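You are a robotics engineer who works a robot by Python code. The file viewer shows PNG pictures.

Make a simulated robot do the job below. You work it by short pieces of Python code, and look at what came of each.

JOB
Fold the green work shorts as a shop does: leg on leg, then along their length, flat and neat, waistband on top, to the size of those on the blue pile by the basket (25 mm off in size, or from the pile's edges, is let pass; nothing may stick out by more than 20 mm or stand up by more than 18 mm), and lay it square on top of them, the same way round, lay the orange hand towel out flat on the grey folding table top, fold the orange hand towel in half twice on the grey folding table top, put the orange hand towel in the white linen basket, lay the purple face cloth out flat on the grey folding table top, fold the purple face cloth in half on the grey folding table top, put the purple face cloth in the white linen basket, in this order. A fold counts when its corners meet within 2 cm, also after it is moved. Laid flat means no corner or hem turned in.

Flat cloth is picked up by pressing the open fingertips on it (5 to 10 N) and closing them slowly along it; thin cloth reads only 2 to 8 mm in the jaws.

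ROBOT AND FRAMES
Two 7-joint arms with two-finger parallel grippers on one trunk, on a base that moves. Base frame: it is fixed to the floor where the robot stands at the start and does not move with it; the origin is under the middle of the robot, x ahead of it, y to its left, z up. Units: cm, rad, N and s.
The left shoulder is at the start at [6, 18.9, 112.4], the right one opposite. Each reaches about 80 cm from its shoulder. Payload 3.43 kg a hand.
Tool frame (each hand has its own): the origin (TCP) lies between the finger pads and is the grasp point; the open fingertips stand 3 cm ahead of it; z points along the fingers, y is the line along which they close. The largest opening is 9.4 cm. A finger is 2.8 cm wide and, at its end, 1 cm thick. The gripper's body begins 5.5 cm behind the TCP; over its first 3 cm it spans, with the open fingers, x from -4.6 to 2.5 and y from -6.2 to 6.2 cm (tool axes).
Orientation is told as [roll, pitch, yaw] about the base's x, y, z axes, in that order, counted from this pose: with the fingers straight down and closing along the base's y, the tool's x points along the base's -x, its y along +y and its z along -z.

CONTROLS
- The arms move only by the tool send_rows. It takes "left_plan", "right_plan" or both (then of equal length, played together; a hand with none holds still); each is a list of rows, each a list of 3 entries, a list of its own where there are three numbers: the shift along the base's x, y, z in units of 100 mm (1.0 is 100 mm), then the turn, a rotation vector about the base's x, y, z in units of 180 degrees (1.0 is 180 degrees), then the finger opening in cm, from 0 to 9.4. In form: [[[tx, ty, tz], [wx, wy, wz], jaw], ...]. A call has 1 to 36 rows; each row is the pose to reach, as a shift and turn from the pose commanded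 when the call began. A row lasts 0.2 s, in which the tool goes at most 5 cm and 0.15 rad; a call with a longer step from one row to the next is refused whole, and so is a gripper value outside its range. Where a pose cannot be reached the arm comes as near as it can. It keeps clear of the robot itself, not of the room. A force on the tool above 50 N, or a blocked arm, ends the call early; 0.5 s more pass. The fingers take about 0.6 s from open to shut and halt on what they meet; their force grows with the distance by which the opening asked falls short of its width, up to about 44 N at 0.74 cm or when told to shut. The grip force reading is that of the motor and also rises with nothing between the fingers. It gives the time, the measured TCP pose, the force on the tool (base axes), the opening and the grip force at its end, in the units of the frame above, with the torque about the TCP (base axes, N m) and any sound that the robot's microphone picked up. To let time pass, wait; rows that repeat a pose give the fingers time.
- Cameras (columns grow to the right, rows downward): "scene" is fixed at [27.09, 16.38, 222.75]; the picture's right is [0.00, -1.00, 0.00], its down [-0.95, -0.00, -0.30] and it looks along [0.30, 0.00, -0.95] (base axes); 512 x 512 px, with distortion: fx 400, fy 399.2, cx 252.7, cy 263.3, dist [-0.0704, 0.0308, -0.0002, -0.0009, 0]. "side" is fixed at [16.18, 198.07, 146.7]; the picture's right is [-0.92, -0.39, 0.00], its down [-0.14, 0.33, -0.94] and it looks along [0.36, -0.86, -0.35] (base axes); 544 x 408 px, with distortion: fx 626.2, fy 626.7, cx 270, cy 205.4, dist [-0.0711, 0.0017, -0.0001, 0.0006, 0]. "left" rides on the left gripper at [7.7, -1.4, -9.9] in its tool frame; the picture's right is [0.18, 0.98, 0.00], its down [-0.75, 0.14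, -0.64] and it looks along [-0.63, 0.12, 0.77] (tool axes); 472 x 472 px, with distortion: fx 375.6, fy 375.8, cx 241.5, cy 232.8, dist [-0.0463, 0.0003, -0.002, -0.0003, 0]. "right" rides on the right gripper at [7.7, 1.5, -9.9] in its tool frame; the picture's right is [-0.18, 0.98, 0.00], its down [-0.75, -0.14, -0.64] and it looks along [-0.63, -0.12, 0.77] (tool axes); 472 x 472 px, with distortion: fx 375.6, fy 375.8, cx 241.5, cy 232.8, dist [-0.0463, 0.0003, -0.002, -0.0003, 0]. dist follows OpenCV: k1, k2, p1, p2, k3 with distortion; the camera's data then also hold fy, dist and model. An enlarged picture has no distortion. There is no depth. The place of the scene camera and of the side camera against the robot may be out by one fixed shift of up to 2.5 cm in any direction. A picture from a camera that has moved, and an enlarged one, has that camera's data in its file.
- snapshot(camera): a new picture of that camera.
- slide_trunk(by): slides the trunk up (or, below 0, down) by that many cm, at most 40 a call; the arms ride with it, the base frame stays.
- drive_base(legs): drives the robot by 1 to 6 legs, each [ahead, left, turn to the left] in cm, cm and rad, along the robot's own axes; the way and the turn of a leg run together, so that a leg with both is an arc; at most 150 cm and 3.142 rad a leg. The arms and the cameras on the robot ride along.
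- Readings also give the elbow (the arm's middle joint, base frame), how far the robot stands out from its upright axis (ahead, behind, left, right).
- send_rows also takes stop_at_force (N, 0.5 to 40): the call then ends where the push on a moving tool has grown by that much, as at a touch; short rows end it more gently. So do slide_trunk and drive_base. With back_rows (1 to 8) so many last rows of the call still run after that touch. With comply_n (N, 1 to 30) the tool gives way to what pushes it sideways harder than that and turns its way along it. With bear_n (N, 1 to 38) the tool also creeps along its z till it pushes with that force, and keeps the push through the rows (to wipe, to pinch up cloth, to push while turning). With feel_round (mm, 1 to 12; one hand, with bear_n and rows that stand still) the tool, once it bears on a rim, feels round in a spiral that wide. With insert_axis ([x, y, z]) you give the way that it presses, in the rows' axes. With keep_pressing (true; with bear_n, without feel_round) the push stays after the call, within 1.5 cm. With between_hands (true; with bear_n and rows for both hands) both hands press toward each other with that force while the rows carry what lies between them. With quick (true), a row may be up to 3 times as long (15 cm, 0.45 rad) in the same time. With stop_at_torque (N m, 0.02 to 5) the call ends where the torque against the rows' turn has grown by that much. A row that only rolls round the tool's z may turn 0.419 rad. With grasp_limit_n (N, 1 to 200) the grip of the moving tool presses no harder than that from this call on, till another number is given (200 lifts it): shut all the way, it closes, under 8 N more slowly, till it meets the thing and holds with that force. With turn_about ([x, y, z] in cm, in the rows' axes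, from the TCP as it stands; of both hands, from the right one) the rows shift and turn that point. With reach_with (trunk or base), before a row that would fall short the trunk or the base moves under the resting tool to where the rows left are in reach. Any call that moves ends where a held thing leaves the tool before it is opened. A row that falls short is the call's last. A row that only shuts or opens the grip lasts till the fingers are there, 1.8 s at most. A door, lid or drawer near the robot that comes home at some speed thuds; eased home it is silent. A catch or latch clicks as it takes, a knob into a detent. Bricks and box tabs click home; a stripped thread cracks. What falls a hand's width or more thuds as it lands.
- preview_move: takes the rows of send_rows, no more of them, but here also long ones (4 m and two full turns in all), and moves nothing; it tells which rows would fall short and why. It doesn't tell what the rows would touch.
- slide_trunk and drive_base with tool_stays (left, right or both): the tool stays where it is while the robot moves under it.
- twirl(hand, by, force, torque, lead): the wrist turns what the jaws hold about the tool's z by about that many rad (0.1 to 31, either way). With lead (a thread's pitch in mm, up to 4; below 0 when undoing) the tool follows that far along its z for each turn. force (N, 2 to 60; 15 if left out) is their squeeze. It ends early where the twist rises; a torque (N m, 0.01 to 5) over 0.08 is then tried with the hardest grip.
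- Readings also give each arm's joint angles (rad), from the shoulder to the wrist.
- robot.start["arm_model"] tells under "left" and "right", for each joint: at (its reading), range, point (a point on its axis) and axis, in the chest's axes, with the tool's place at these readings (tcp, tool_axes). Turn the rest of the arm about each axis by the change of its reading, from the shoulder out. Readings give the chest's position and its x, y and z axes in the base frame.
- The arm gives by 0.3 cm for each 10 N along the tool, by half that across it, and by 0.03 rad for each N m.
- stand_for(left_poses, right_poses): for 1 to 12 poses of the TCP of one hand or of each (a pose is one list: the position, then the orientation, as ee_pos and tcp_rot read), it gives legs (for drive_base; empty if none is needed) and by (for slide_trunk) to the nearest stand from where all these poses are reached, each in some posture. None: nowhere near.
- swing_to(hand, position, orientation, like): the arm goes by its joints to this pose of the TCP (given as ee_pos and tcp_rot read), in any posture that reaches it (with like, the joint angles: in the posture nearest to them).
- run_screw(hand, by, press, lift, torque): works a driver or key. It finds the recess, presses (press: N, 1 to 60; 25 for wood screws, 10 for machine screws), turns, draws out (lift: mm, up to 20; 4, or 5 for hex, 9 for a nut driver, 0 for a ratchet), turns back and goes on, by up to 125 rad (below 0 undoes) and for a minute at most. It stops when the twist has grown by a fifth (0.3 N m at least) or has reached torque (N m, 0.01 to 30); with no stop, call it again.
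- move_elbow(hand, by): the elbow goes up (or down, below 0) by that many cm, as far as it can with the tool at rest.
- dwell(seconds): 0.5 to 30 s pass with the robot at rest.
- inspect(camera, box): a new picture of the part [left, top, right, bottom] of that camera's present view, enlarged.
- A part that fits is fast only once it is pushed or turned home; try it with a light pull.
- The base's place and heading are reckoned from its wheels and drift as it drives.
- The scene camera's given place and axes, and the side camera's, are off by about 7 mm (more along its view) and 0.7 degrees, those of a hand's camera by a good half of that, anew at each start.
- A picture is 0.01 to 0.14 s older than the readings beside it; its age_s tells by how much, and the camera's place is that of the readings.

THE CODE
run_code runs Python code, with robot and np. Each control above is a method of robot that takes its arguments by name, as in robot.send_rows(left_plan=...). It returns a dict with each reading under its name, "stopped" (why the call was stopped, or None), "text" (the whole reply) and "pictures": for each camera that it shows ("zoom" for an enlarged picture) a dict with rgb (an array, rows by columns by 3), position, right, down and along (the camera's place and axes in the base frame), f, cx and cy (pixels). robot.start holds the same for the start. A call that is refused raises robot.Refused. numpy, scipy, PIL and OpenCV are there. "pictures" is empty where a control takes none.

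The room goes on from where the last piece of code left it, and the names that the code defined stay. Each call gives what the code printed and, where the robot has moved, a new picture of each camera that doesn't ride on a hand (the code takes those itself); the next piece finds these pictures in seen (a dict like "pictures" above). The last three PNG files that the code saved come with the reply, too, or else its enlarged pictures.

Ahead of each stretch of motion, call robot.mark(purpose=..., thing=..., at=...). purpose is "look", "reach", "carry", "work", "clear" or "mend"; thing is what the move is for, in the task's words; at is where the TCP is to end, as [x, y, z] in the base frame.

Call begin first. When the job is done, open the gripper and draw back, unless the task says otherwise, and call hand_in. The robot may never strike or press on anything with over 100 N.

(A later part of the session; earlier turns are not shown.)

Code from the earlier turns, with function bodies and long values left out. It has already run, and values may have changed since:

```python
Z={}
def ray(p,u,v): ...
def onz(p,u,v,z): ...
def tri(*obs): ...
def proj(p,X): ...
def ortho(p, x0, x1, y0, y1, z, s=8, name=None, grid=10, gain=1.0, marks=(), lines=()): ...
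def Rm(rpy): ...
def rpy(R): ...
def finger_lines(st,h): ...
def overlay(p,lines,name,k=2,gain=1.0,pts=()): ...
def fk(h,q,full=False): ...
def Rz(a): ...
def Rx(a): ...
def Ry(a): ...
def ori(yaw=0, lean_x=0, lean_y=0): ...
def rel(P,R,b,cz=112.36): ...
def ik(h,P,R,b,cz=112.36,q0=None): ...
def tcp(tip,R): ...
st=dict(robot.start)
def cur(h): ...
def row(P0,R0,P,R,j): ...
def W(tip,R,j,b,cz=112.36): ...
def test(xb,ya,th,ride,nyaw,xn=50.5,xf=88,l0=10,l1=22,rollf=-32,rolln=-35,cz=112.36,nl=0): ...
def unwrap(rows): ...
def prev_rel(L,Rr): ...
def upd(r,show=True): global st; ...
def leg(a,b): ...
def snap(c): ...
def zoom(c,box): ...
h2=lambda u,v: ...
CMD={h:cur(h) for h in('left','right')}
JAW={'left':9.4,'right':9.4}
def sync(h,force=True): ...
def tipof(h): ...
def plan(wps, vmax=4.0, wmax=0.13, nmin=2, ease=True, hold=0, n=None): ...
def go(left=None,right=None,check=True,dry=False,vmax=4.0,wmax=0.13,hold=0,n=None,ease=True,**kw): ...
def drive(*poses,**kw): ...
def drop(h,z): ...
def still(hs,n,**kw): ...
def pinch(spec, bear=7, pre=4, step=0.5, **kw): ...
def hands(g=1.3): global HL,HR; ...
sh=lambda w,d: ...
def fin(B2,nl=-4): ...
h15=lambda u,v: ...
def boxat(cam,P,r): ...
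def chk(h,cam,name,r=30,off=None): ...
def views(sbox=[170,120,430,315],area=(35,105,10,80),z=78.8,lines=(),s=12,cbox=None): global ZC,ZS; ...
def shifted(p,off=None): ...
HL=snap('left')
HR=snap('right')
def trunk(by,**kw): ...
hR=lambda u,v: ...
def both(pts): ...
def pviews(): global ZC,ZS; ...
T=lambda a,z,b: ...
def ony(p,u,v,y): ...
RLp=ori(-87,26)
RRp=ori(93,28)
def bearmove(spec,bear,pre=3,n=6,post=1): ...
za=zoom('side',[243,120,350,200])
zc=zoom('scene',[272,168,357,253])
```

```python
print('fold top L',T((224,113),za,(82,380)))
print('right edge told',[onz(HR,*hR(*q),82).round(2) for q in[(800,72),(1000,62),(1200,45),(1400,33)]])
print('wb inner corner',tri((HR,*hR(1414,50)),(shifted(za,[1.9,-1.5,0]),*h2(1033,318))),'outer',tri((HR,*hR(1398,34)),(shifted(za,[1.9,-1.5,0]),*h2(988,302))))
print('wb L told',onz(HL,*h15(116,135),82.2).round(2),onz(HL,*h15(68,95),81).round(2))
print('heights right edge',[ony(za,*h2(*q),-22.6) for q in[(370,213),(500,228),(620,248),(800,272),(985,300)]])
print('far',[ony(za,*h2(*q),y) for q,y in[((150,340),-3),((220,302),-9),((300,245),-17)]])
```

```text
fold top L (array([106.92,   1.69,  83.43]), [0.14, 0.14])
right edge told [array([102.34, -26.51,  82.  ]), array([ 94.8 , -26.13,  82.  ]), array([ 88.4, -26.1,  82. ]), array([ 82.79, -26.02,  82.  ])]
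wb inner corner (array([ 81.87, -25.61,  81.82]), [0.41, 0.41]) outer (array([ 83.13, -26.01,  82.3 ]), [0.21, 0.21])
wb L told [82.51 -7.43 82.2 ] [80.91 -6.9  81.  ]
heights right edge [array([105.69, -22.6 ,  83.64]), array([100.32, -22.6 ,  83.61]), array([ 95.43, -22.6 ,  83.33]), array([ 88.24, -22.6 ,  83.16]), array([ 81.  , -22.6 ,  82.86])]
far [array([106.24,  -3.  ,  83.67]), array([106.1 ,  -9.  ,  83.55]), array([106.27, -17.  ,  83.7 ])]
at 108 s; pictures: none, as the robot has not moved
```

```python
print('rim told',[onz(HR,*hR(*q),86).round(2) for q in[(712,79),(900,40),(1130,1)]])
print('rim cam',[onz(Z['bk'],*h2(*q),86).round(2) for q in[(190,200),(225,400),(255,600),(283,780)]])
RLv=ori(-87,0);RRv=ori(91,0)
go(left=[((84,-8.4,84.3),RLv,1.6)],right=[((85.2,-25.6,84.5),RRv,2.0)],vmax=2.5)
go(left=[((84,-8.4,80.6),RLv,1.6)],right=[((85.2,-25.6,81.2),RRv,2.0)],vmax=1.2)
still(['left','right'],6,bear_n=12)
hands()
za=zoom('side',[243,120,350,200]);overlay(za,[],'a.png',gain=1.8)
```

```text
rim told [array([102.42, -27.41,  86.  ]), array([ 96.  , -27.77,  86.  ]), array([ 89.93, -28.05,  86.  ])]
rim cam [array([105.28, -24.44,  86.  ]), array([ 96.68, -25.11,  86.  ]), array([ 88.37, -25.57,  86.  ]), array([ 81.11, -26.01,  86.  ])]
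t 109.4 stopped: None base [41.34, -26.39, 0.048] cz [41.86, -26.21, 127.25]
  left tip [83.37 -8.52 83.78] rot [-0.016, -0.006, -1.515] F [0.3, 0.4, 0.3] jaw 1.69 grip 0.0
  right tip [ 84.69 -25.78  84.  ] rot [0.015, 0.007, 1.588] F [0.0, 0.3, 0.0] jaw 2.11 grip 0.0
  extra {"left joints allow a turn about the tool's z of": [1.396, -4.538], "right joints allow a turn about the tool's z of": [4.014, -1.92]}
t 111.1 stopped: None base [41.35, -26.4, 0.048] cz [41.85, -26.21, 127.27]
  left tip [83.39 -8.48 80.2 ] rot [-0.019, -0.005, -1.515] F [0.1, -0.1, 2.6] jaw 1.59 grip 0.1
  right tip [ 84.71 -25.81  80.68] rot [0.019, 0.007, 1.588] F [0.1, 0.0, 0.6] jaw 2.11 grip 0.1
  extra {"left joints allow a turn about the tool's z of": [1.396, -4.538], "right joints allow a turn about the tool's z of": [4.014, -1.92]}
t 112.4 stopped: None base [41.34, -26.39, 0.048] cz [41.61, -26.25, 127.29]
  left tip [83.39 -8.48 80.06] rot [-0.016, -0.007, -1.515] F [-1.1, 0.3, 10.3] jaw 1.56 grip 0.0
  right tip [ 84.73 -25.77  80.36] rot [0.014, -0.002, 1.592] F [-0.9, 0.2, 12.3] jaw 1.82 grip 2.4
  extra {'left_mean force': [-0.61, 0.33, 9.24], 'right_mean force': [-0.25, 0.28, 8.92], "left joints allow a turn about the tool's z of": [1.396, -4.538], "right joints allow a turn about the tool's z of": [4.189, -1.92]}
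at 112 s; pictures: scene, side, hands.png, a.png
```

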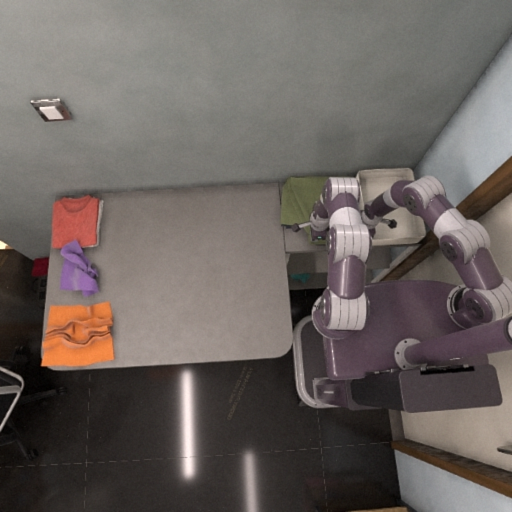

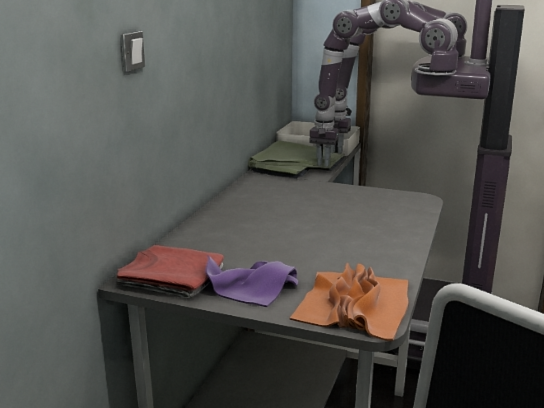

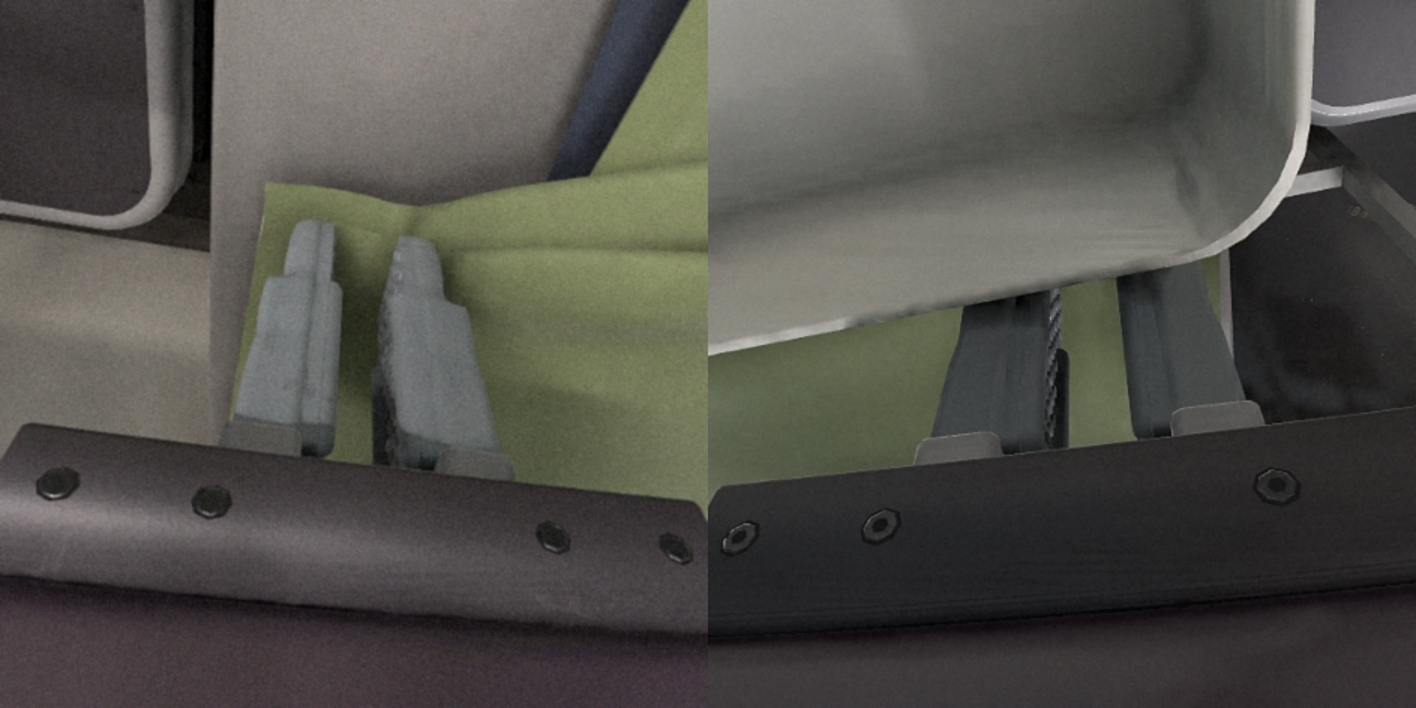

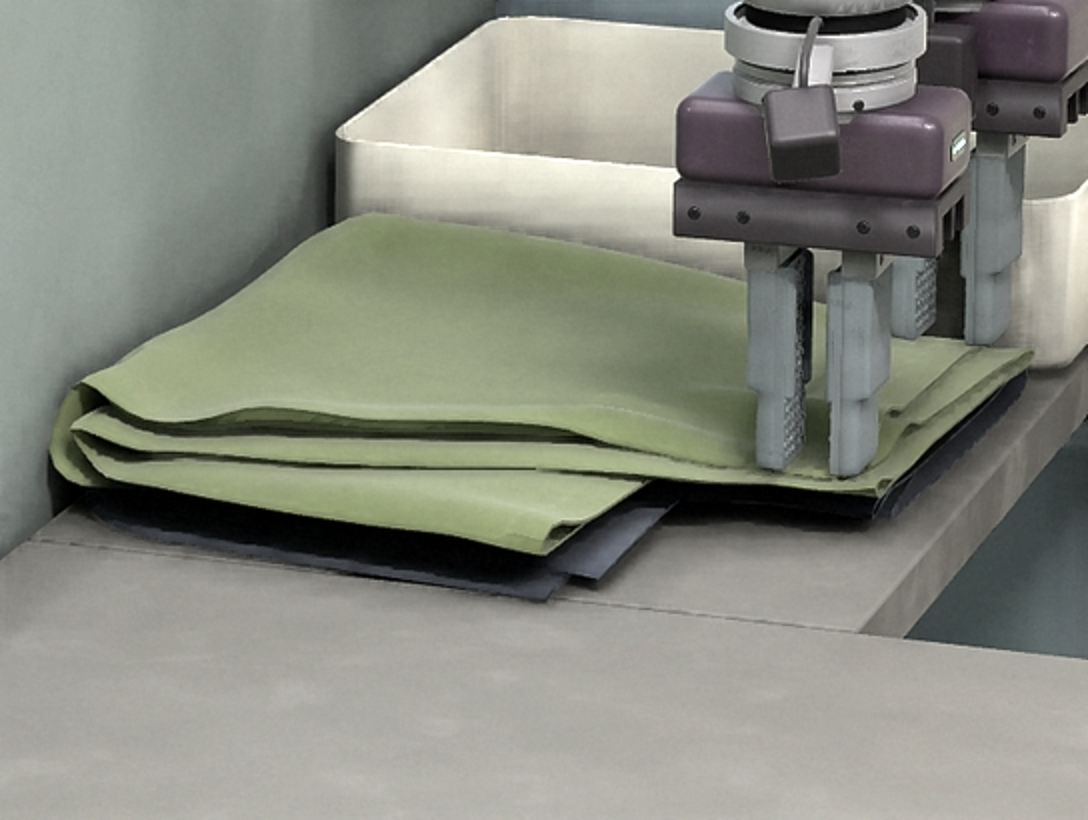

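```python
def sync(h):
    P,R=cur(h);F=np.array(st[h+'_ft_force'])
    CMD[h]=(P-(F*0.04 if np.linalg.norm(F)>3.5 else 0),R)
_go=go
def go(left=None,right=None,**kw):
    r=_go(left=left,right=right,**kw)
    if r is not None:
        for h,w in(('left',left),('right',right)):
            if w:
                F=np.linalg.norm(st[h+'_ft_force'])
                if r['stopped'] or 'bear_n' in kw or (F<2.5 and np.linalg.norm(cur(h)[0]-CMD[h][0])>0.3): sync(h)
    return r
sync('left');sync('right')
go(left=[((83.6,-8.4,84),RLv,1.6),((91,-5.5,85),RLv,1.6)],right=[((85,-25.6,84.3),RRv,2.0),((91,-25.7,85.2),RRv,2.0)],vmax=2.5)
hands()
za=zoom('side',[243,120,350,200]);overlay(za,[],'a.png',gain=1.8)
zb=zoom('side',[290,130,362,184]);overlay(zb,[],'b.png',gain=1.8)
```

```text
t 114.1 stopped: None base [41.34, -26.39, 0.048] cz [41.94, -26.21, 127.25]
  left tip [91.06 -5.45 85.  ] rot [-0.002, 0.007, -1.524] F [0.3, 0.4, 0.4] jaw 1.59 grip 0.0
  right tip [ 90.93 -25.82  85.27] rot [0.005, 0.007, 1.585] F [-0.1, -0.1, -0.3] jaw 2.13 grip 0.0
  extra {"left joints allow a turn about the tool's z of": [1.396, -4.538], "right joints allow a turn about the tool's z of": [4.189, -1.745]}
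at 114 s; pictures: scene, side, hands.png, a.png, b.png
```

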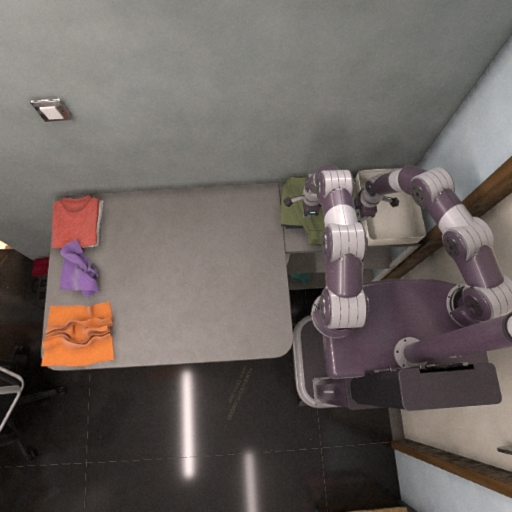

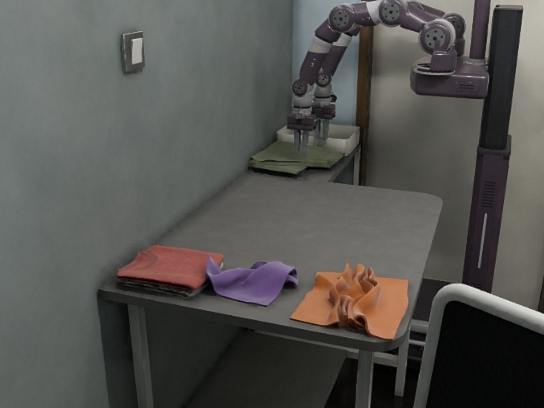

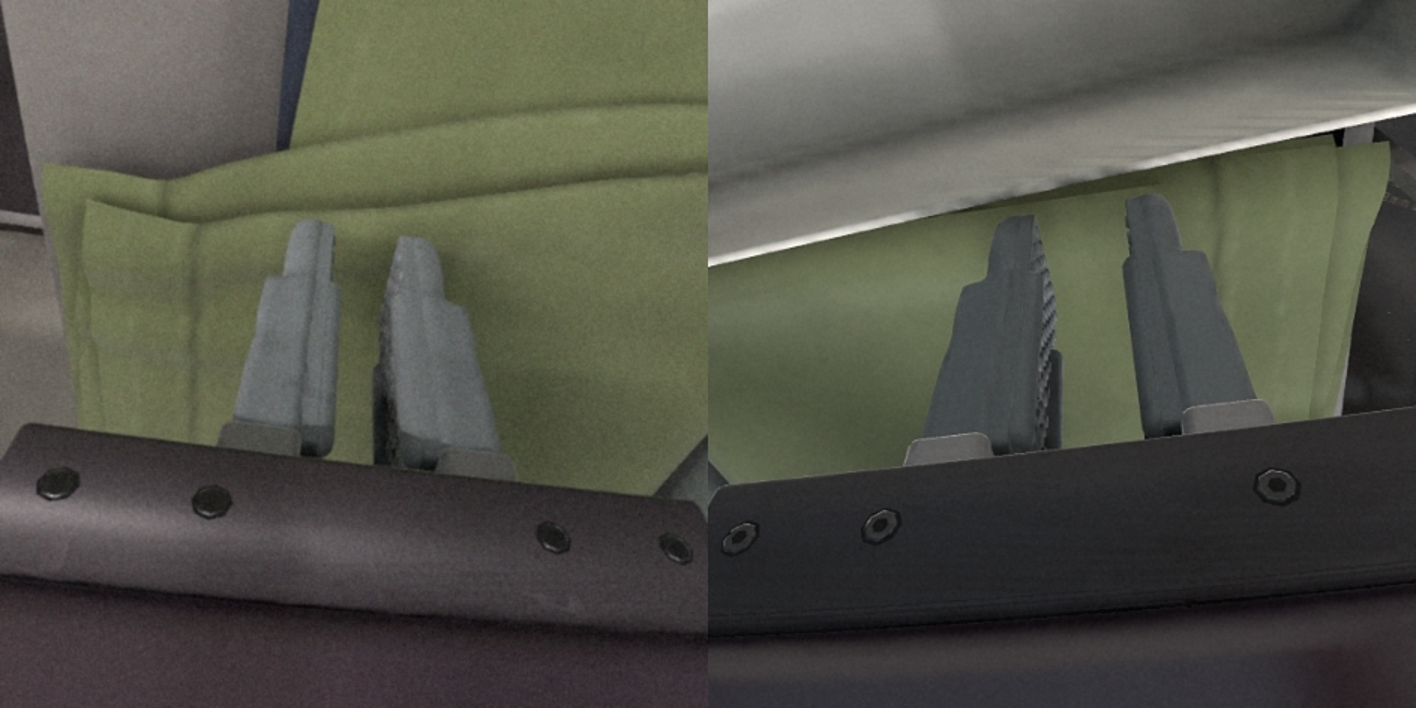

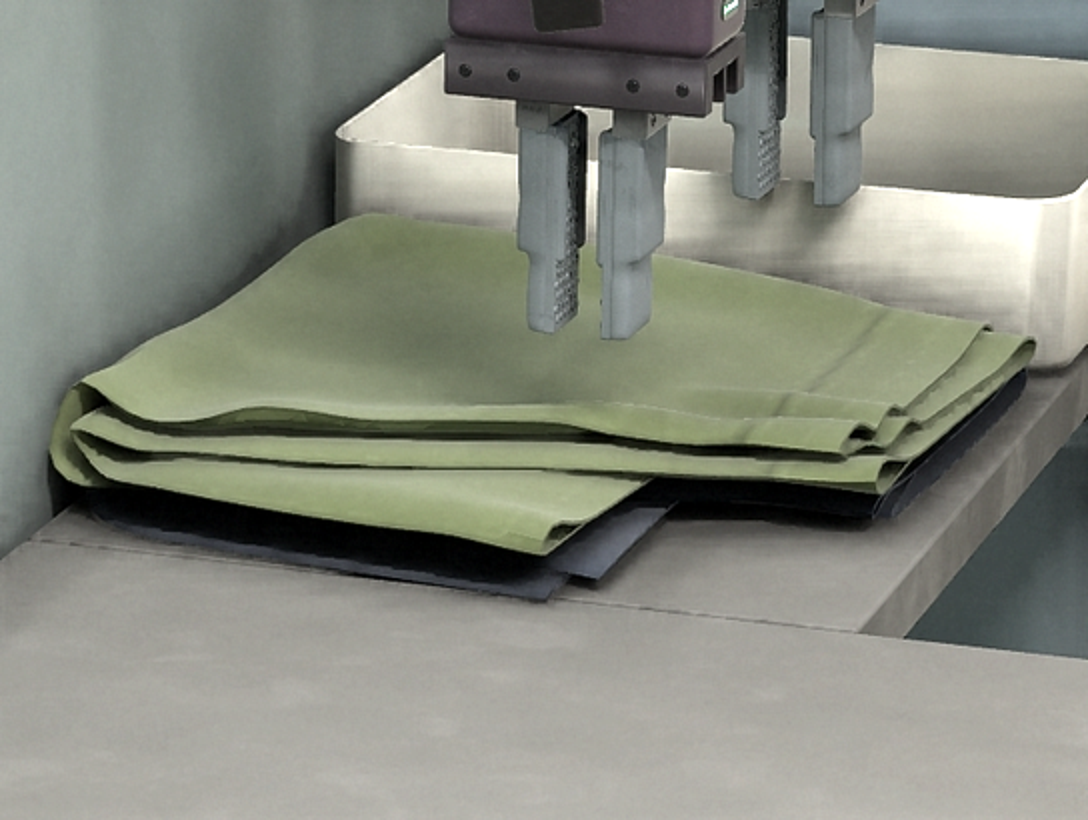

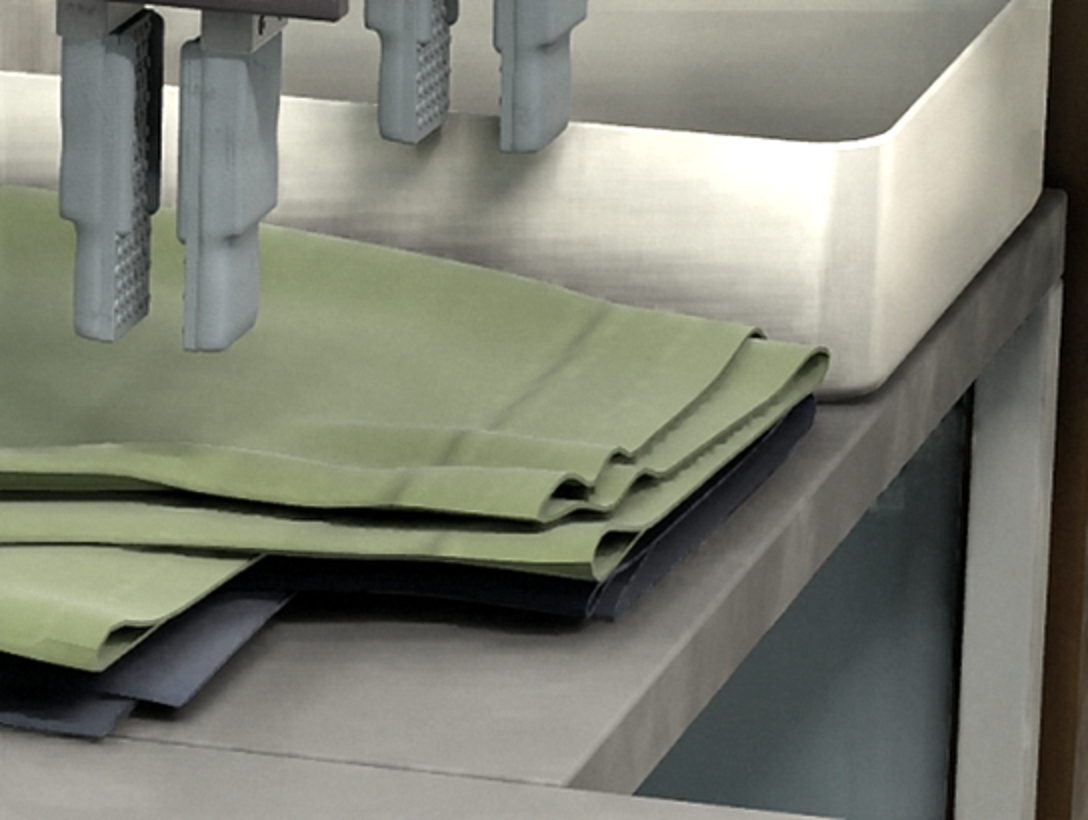

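```python
print([onz(HL,*h15(*q),82.3).round(1) for q in[(200,224),(370,208),(520,190),(700,172)]])
trunk(-11,tool_stays='both')
def pat(L=None,Rr=None,up=84.6,first=False):
    kw={}
    for h,w in(('left',L),('right',Rr)):
        if w is None: continue
        p,R,j=w;t=CMD[h][0]+3*CMD[h][1][:,2]
        a=[] if first else [((t[0],t[1],up-1.0),CMD[h][1],JAW[h])]
        kw[h]=a+[(((t[0]+3*p[0])/4,(t[1]+3*p[1])/4,up),R,j),((p[0],p[1],p[2]+2.0),R,j),(p,R,j)]
    return go(**kw,vmax=2.2,hold=2)
pat(((91.3,-5.4,80.1),ori(-107),2.0),((91,-25.7,80.5),RRv,2.0),first=True)
pat(((98,-2.6,80.1),ori(-105),2.0),((96.8,-25.6,80.5),RRv,2.0))
za=zoom('side',[243,120,350,200]);overlay(za,[],'a.png',gain=1.8);hands()
```

```text
[array([86.3, -6.8, 82.3]), array([91.3, -5.1, 82.3]), array([95.5, -3.5, 82.3]), array([100.4,  -1.7,  82.3])]
t 117.7 stopped: None base [41.35, -26.39, 0.048] cz [41.88, -26.22, 122.06]
  left tip [90.98 -5.49 85.11] rot [-0.002, 0.007, -1.524] F [0.3, 0.5, 0.0] jaw 1.59 grip 0.1
  right tip [ 90.95 -25.75  85.36] rot [0.003, 0.005, 1.585] F [-0.2, 0.1, -0.1] jaw 2.13 grip 0.1
  extra {'right hand out of reach, approached as far as the arm can': 'row 1'}
t 119.7 stopped: None base [41.34, -26.39, 0.048] cz [41.73, -26.2, 122.07]
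  left tip [91.38 -5.37 80.28] rot [0.003, 0.004, -1.867] F [-0.1, 0.7, 5.2] jaw 1.87 grip 0.0
  right tip [ 91.09 -25.56  80.79] rot [-0.007, -0.002, 1.584] F [-0.5, 2.2, 9.0] jaw 1.9 grip 0.1
  extra {'left_mean force': [0.4, 0.82, 4.47], 'right_mean force': [-0.24, 1.88, 8.17], "left joints allow a turn about the tool's z of": [1.047, -4.887], "right joints allow a turn about the tool's z of": [4.189, -1.745]}
t 121.9 stopped: None base [41.34, -26.4, 0.048] cz [41.82, -26.24, 122.06]
  left tip [98.06 -2.56 80.28] rot [0.002, 0.0, -1.831] F [-0.3, 1.2, 4.9] jaw 1.9 grip 0.1
  right tip [ 96.8  -25.67  80.6 ] rot [-0.002, 0.004, 1.583] F [-0.1, -2.1, 4.1] jaw 1.92 grip 0.0
  extra {'left_mean force': [0.05, 1.27, 4.42], 'right_mean force': [0.3, -2.14, 5.69], "left joints allow a turn about the tool's z of": [1.047, -4.887], "right joints allow a turn about the tool's z of": [4.189, -1.745]}
at 122 s; pictures: scene, side, a.png, hands.png
```

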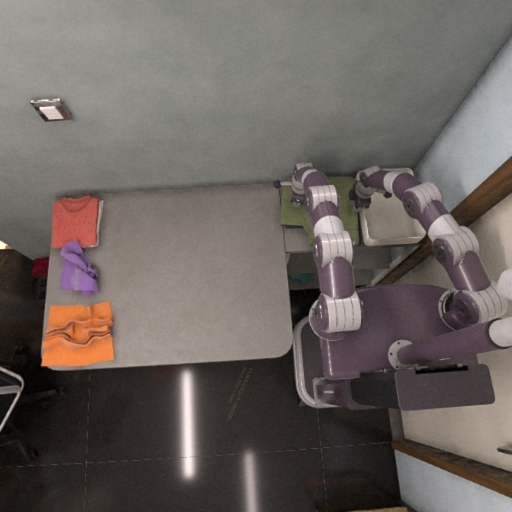

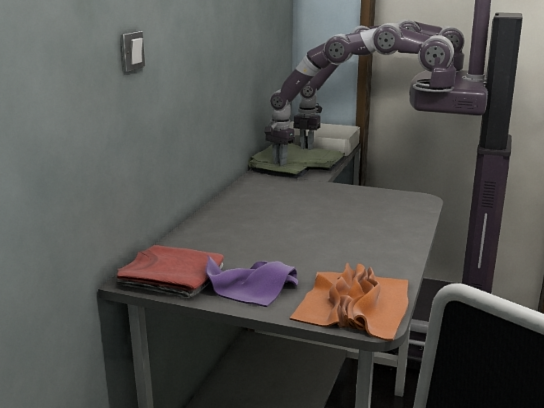

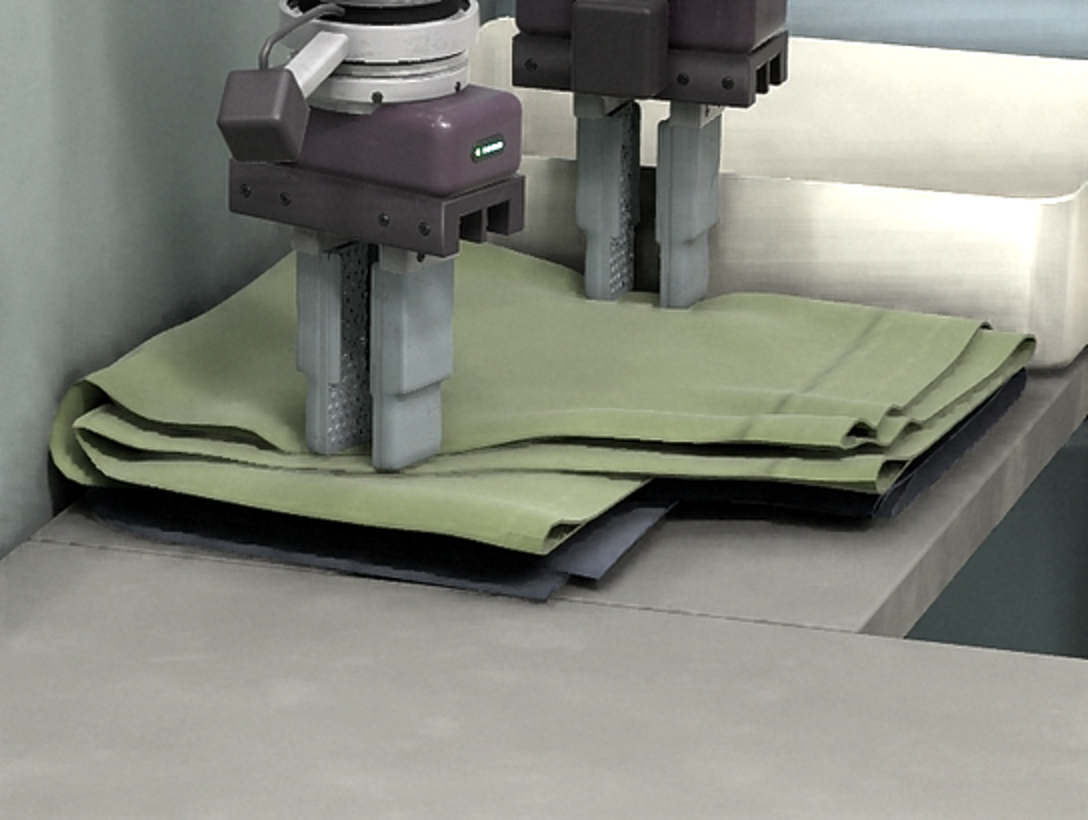

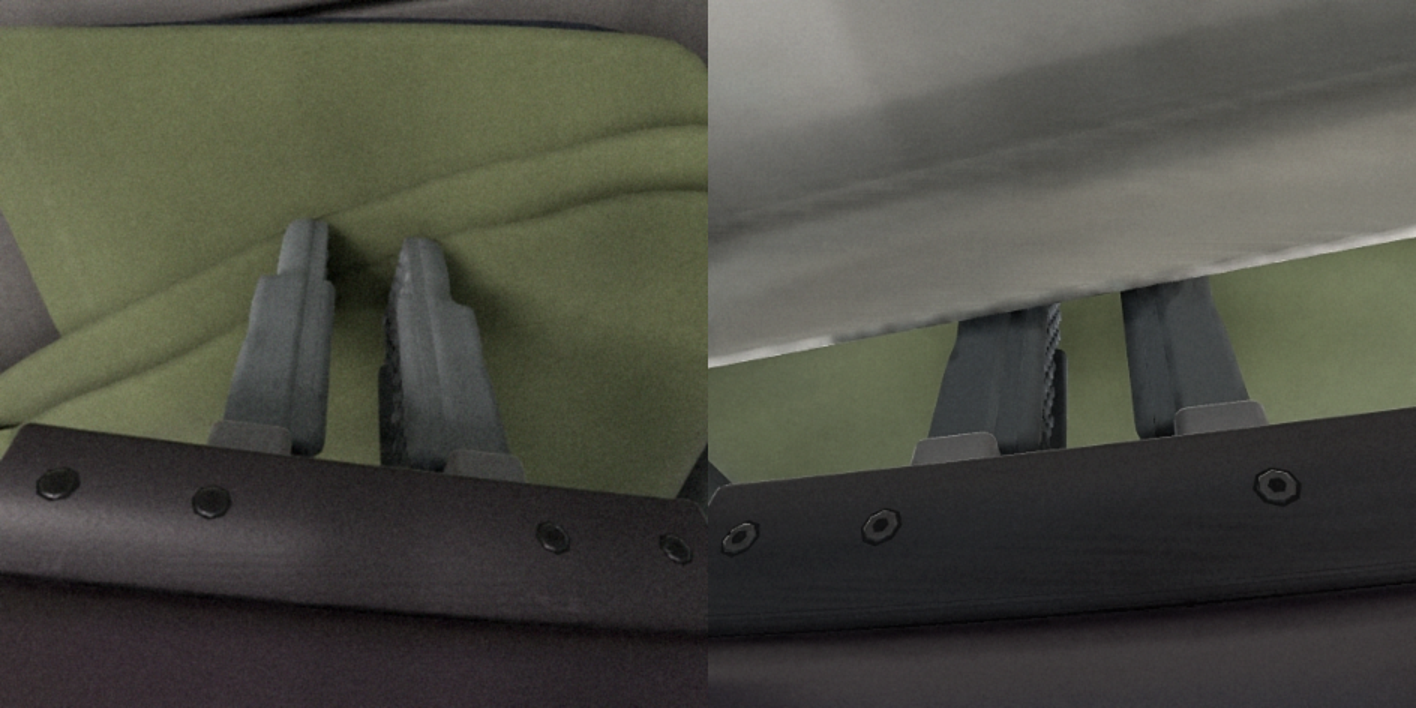

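```python
print(st['right_joint angles'],st['left_joint angles'])
RLp=ori(-87,26);RRp=ori(93,28)
pat(((102.5,-1.8,80.2),ori(-100,10),0),((103,-25.3,80.5),ori(93,13),0),up=85)
pat(((107.7,-8.8,80.4),RLp,0),((109.0,-24.7,80.9),RRp,0),up=85.6)
za=zoom('side',[243,120,350,200]);overlay(za,[],'a.png',gain=1.8);hands()
```

```text
[-0.333, 1.396, 0.093, 0.956, -0.005, 0.696, -1.197] [0.042, 1.316, 0.278, 0.843, 0.0, 0.703, -1.92]
t 123.9 stopped: None base [41.34, -26.39, 0.048] cz [41.79, -26.2, 122.08]
  left tip [102.58  -1.77  80.4 ] rot [0.173, 0.028, -1.744] F [0.0, 0.7, 5.2] jaw 0.0 grip 34.0
  right tip [103.12 -25.2   80.94] rot [-0.236, 0.009, 1.618] F [0.3, 0.4, 8.4] jaw 0.0 grip 34.0
  extra {'left_mean force': [0.82, 0.94, 3.9], 'right_mean force': [0.55, 0.44, 7.58], "left joints allow a turn about the tool's z of": [1.047, -4.887], "right joints allow a turn about the tool's z of": [4.014, -1.745]}
t 126.7 stopped: None base [41.35, -26.4, 0.048] cz [41.84, -26.24, 122.07]
  left tip [107.84  -8.81  80.58] rot [0.459, -0.023, -1.526] F [0.4, 0.2, 5.3] jaw 0.0 grip 33.6
  right tip [109.17 -24.68  81.16] rot [-0.494, 0.026, 1.616] F [1.1, 0.5, 4.1] jaw 0.0 grip 33.3
  extra {'left_mean force': [0.55, 0.21, 4.74], 'right_mean force': [1.14, 0.44, 3.49], "left joints allow a turn about the tool's z of": [1.571, -4.363], "right joints allow a turn about the tool's z of": [4.014, -2.094]}
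at 127 s; pictures: scene, side, a.png, hands.png
```

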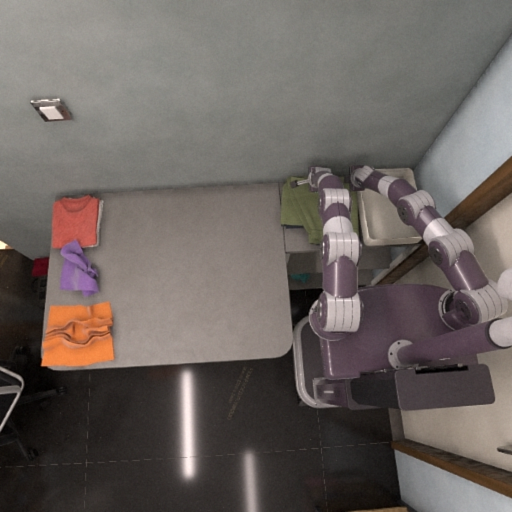

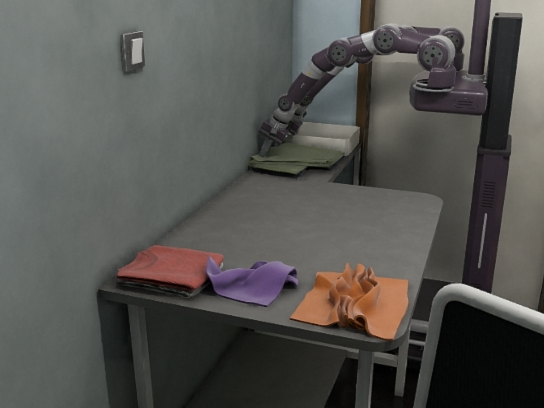

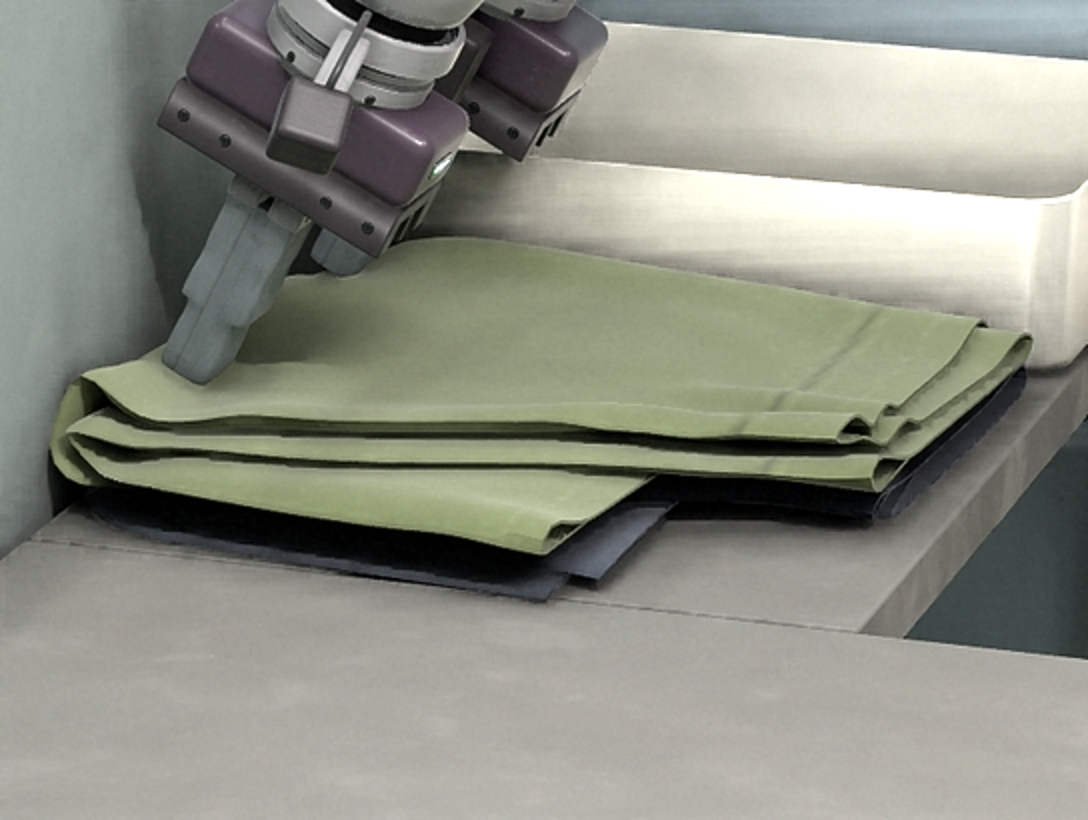

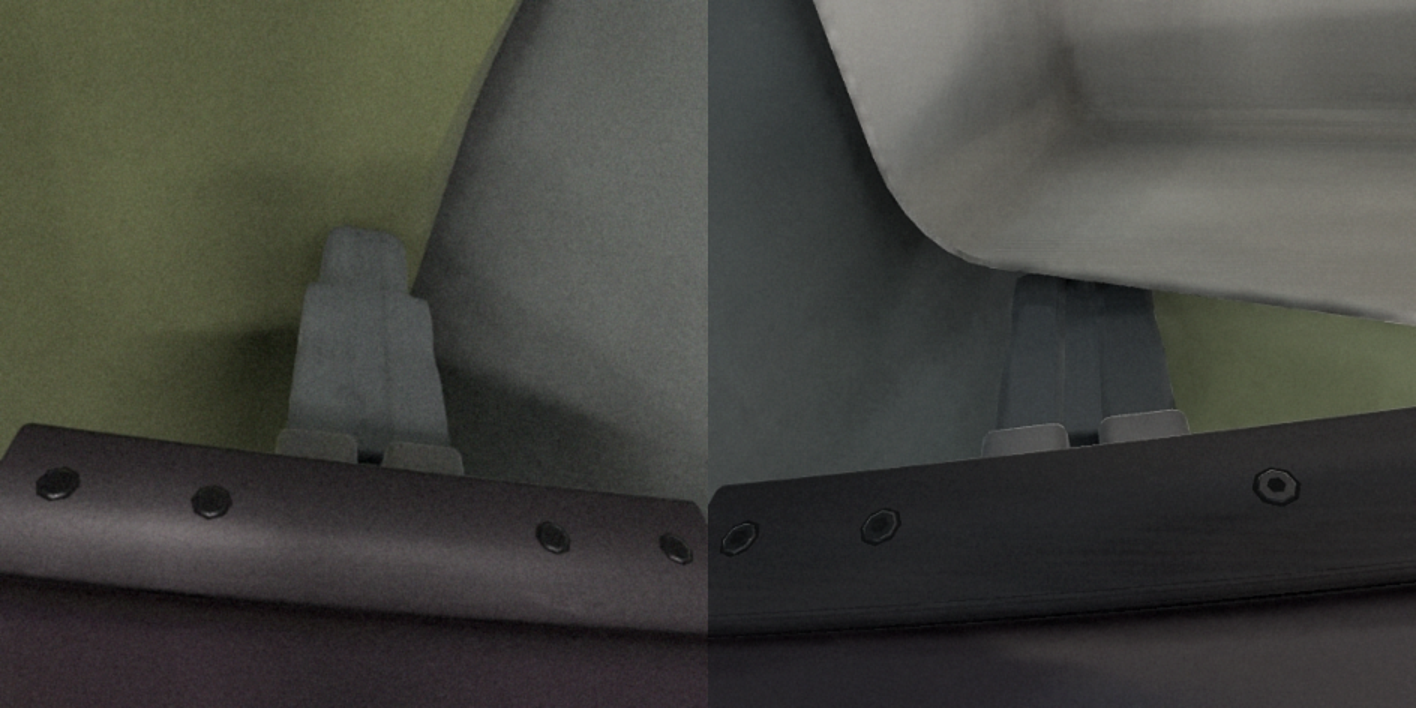

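```python
pat(((107.6,-4.4,80.35),RLp,0),((109.0,-20.3,80.85),RRp,0),up=85.6)
pat(((107.4,-0.3,80.25),RLp,0),((108.8,-15.6,80.85),RRp,0),up=85.6)
robot.mark(purpose='clear',thing='green work shorts',at=[92,-20,92])
go(left=[((106.5,-0.3,85),RLp,0),((99,1,90),ori(-80,20),0)],right=[((108,-15.6,85.5),RRp,0),((100,-17.5,91),ori(85,20),0)],vmax=2.5)
za=zoom('side',[243,120,350,200]);overlay(za,[],'a.png',gain=1.8);hands()
zc=zoom('scene',[272,168,357,253]);overlay(zc,[],'c.png',gain=1.5)
```

```text
t 128.5 stopped: None base [41.35, -26.4, 0.048] cz [41.81, -26.23, 122.08]
  left tip [107.73  -4.37  80.5 ] rot [0.457, -0.023, -1.526] F [0.8, 1.1, 4.5] jaw 0.0 grip 34.0
  right tip [109.12 -20.18  81.12] rot [-0.494, 0.025, 1.614] F [0.6, -0.6, 5.4] jaw 0.0 grip 33.6
  extra {'left_mean force': [0.65, 0.78, 3.81], 'right_mean force': [0.96, -0.19, 4.65], "left joints allow a turn about the tool's z of": [1.222, -4.712], "right joints allow a turn about the tool's z of": [3.84, -2.094]}
PREVIEW 10 rows: right hand would fall short: row 6, 7, 8, 9, 10 (row 6: the arm is stretched; short by 1.0 cm and 0.0 rad; the last pose is in reach with the trunk moved by -5.0 cm; with reach_with the robot looks for a place from which the rows are in reach)
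Traceback (most recent call last):
  File "code61", line 3, in <module>
    pat(((107.4,-0.3,80.25),RLp,0),((108.8,-15.6,80.85),RRp,0),up=85.6)
    ~~~^^^^^^^^^^^^^^^^^^^^^^^^^^^^^^^^^^^^^^^^^^^^^^^^^^^^^^^^^^^^^^^^
  File "code59", line 11, in pat
    return go(**kw,vmax=2.2,hold=2)
  File "code58", line 7, in go
    r=_go(left=left,right=right,**kw)
  File "code17", line 49, in go
    raise RuntimeError('not in reach')
RuntimeError: not in reach
at 129 s; pictures: scene, side
```

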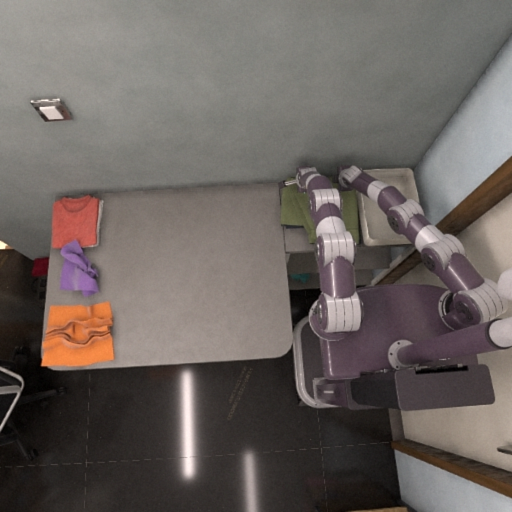

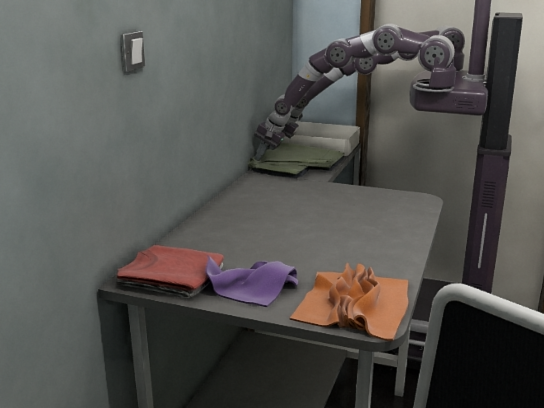

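```python
RRq=ori(93,32,6)
pat(((107.4,-0.3,80.25),RLp,0),((108.8,-15.6,81.0),RRq,0),up=85.6)
robot.mark(purpose='clear',thing='green work shorts',at=[100,-18,94])
go(left=[((106.5,-0.3,85),RLp,0),((98,0,91),ori(-80,20),0)],right=[((107.5,-15.6,85.5),RRq,0),((98,-18.5,92),ori(85,20),0)],vmax=2.5)
za=zoom('side',[243,120,350,200]);overlay(za,[],'a.png',gain=1.8);hands()
zc=zoom('scene',[272,168,357,253]);overlay(zc,[],'c.png',gain=1.5)
```

```text
t 130.6 stopped: None base [41.35, -26.39, 0.048] cz [41.82, -26.16, 122.08]
  left tip [107.46  -0.28  80.37] rot [0.456, -0.025, -1.526] F [0.0, 0.6, 3.7] jaw 0.0 grip 34.2
  right tip [108.94 -15.49  81.33] rot [-0.567, -0.079, 1.616] F [0.1, 0.9, 4.8] jaw 0.0 grip 34.0
  extra {'left_mean force': [0.4, 0.73, 3.07], 'right_mean force': [0.48, 1.01, 4.28], "left joints allow a turn about the tool's z of": [1.222, -4.887], "right joints allow a turn about the tool's z of": [3.84, -2.269]}
t 132.8 stopped: None base [41.35, -26.39, 0.048] cz [41.9, -26.16, 122.06]
  left tip [9.806e+01 5.000e-02 9.093e+01] rot [0.344, -0.061, -1.407] F [0.5, 0.1, 0.4] jaw 0.0 grip 34.1
  right tip [ 98.02 -18.39  92.01] rot [-0.352, -0.029, 1.489] F [-0.2, 0.5, -0.8] jaw 0.0 grip 34.1
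  extra {"left joints allow a turn about the tool's z of": [1.222, -5.061], "right joints allow a turn about the tool's z of": [3.665, -2.443]}
at 133 s; pictures: scene, side, a.png, hands.png, c.png
```

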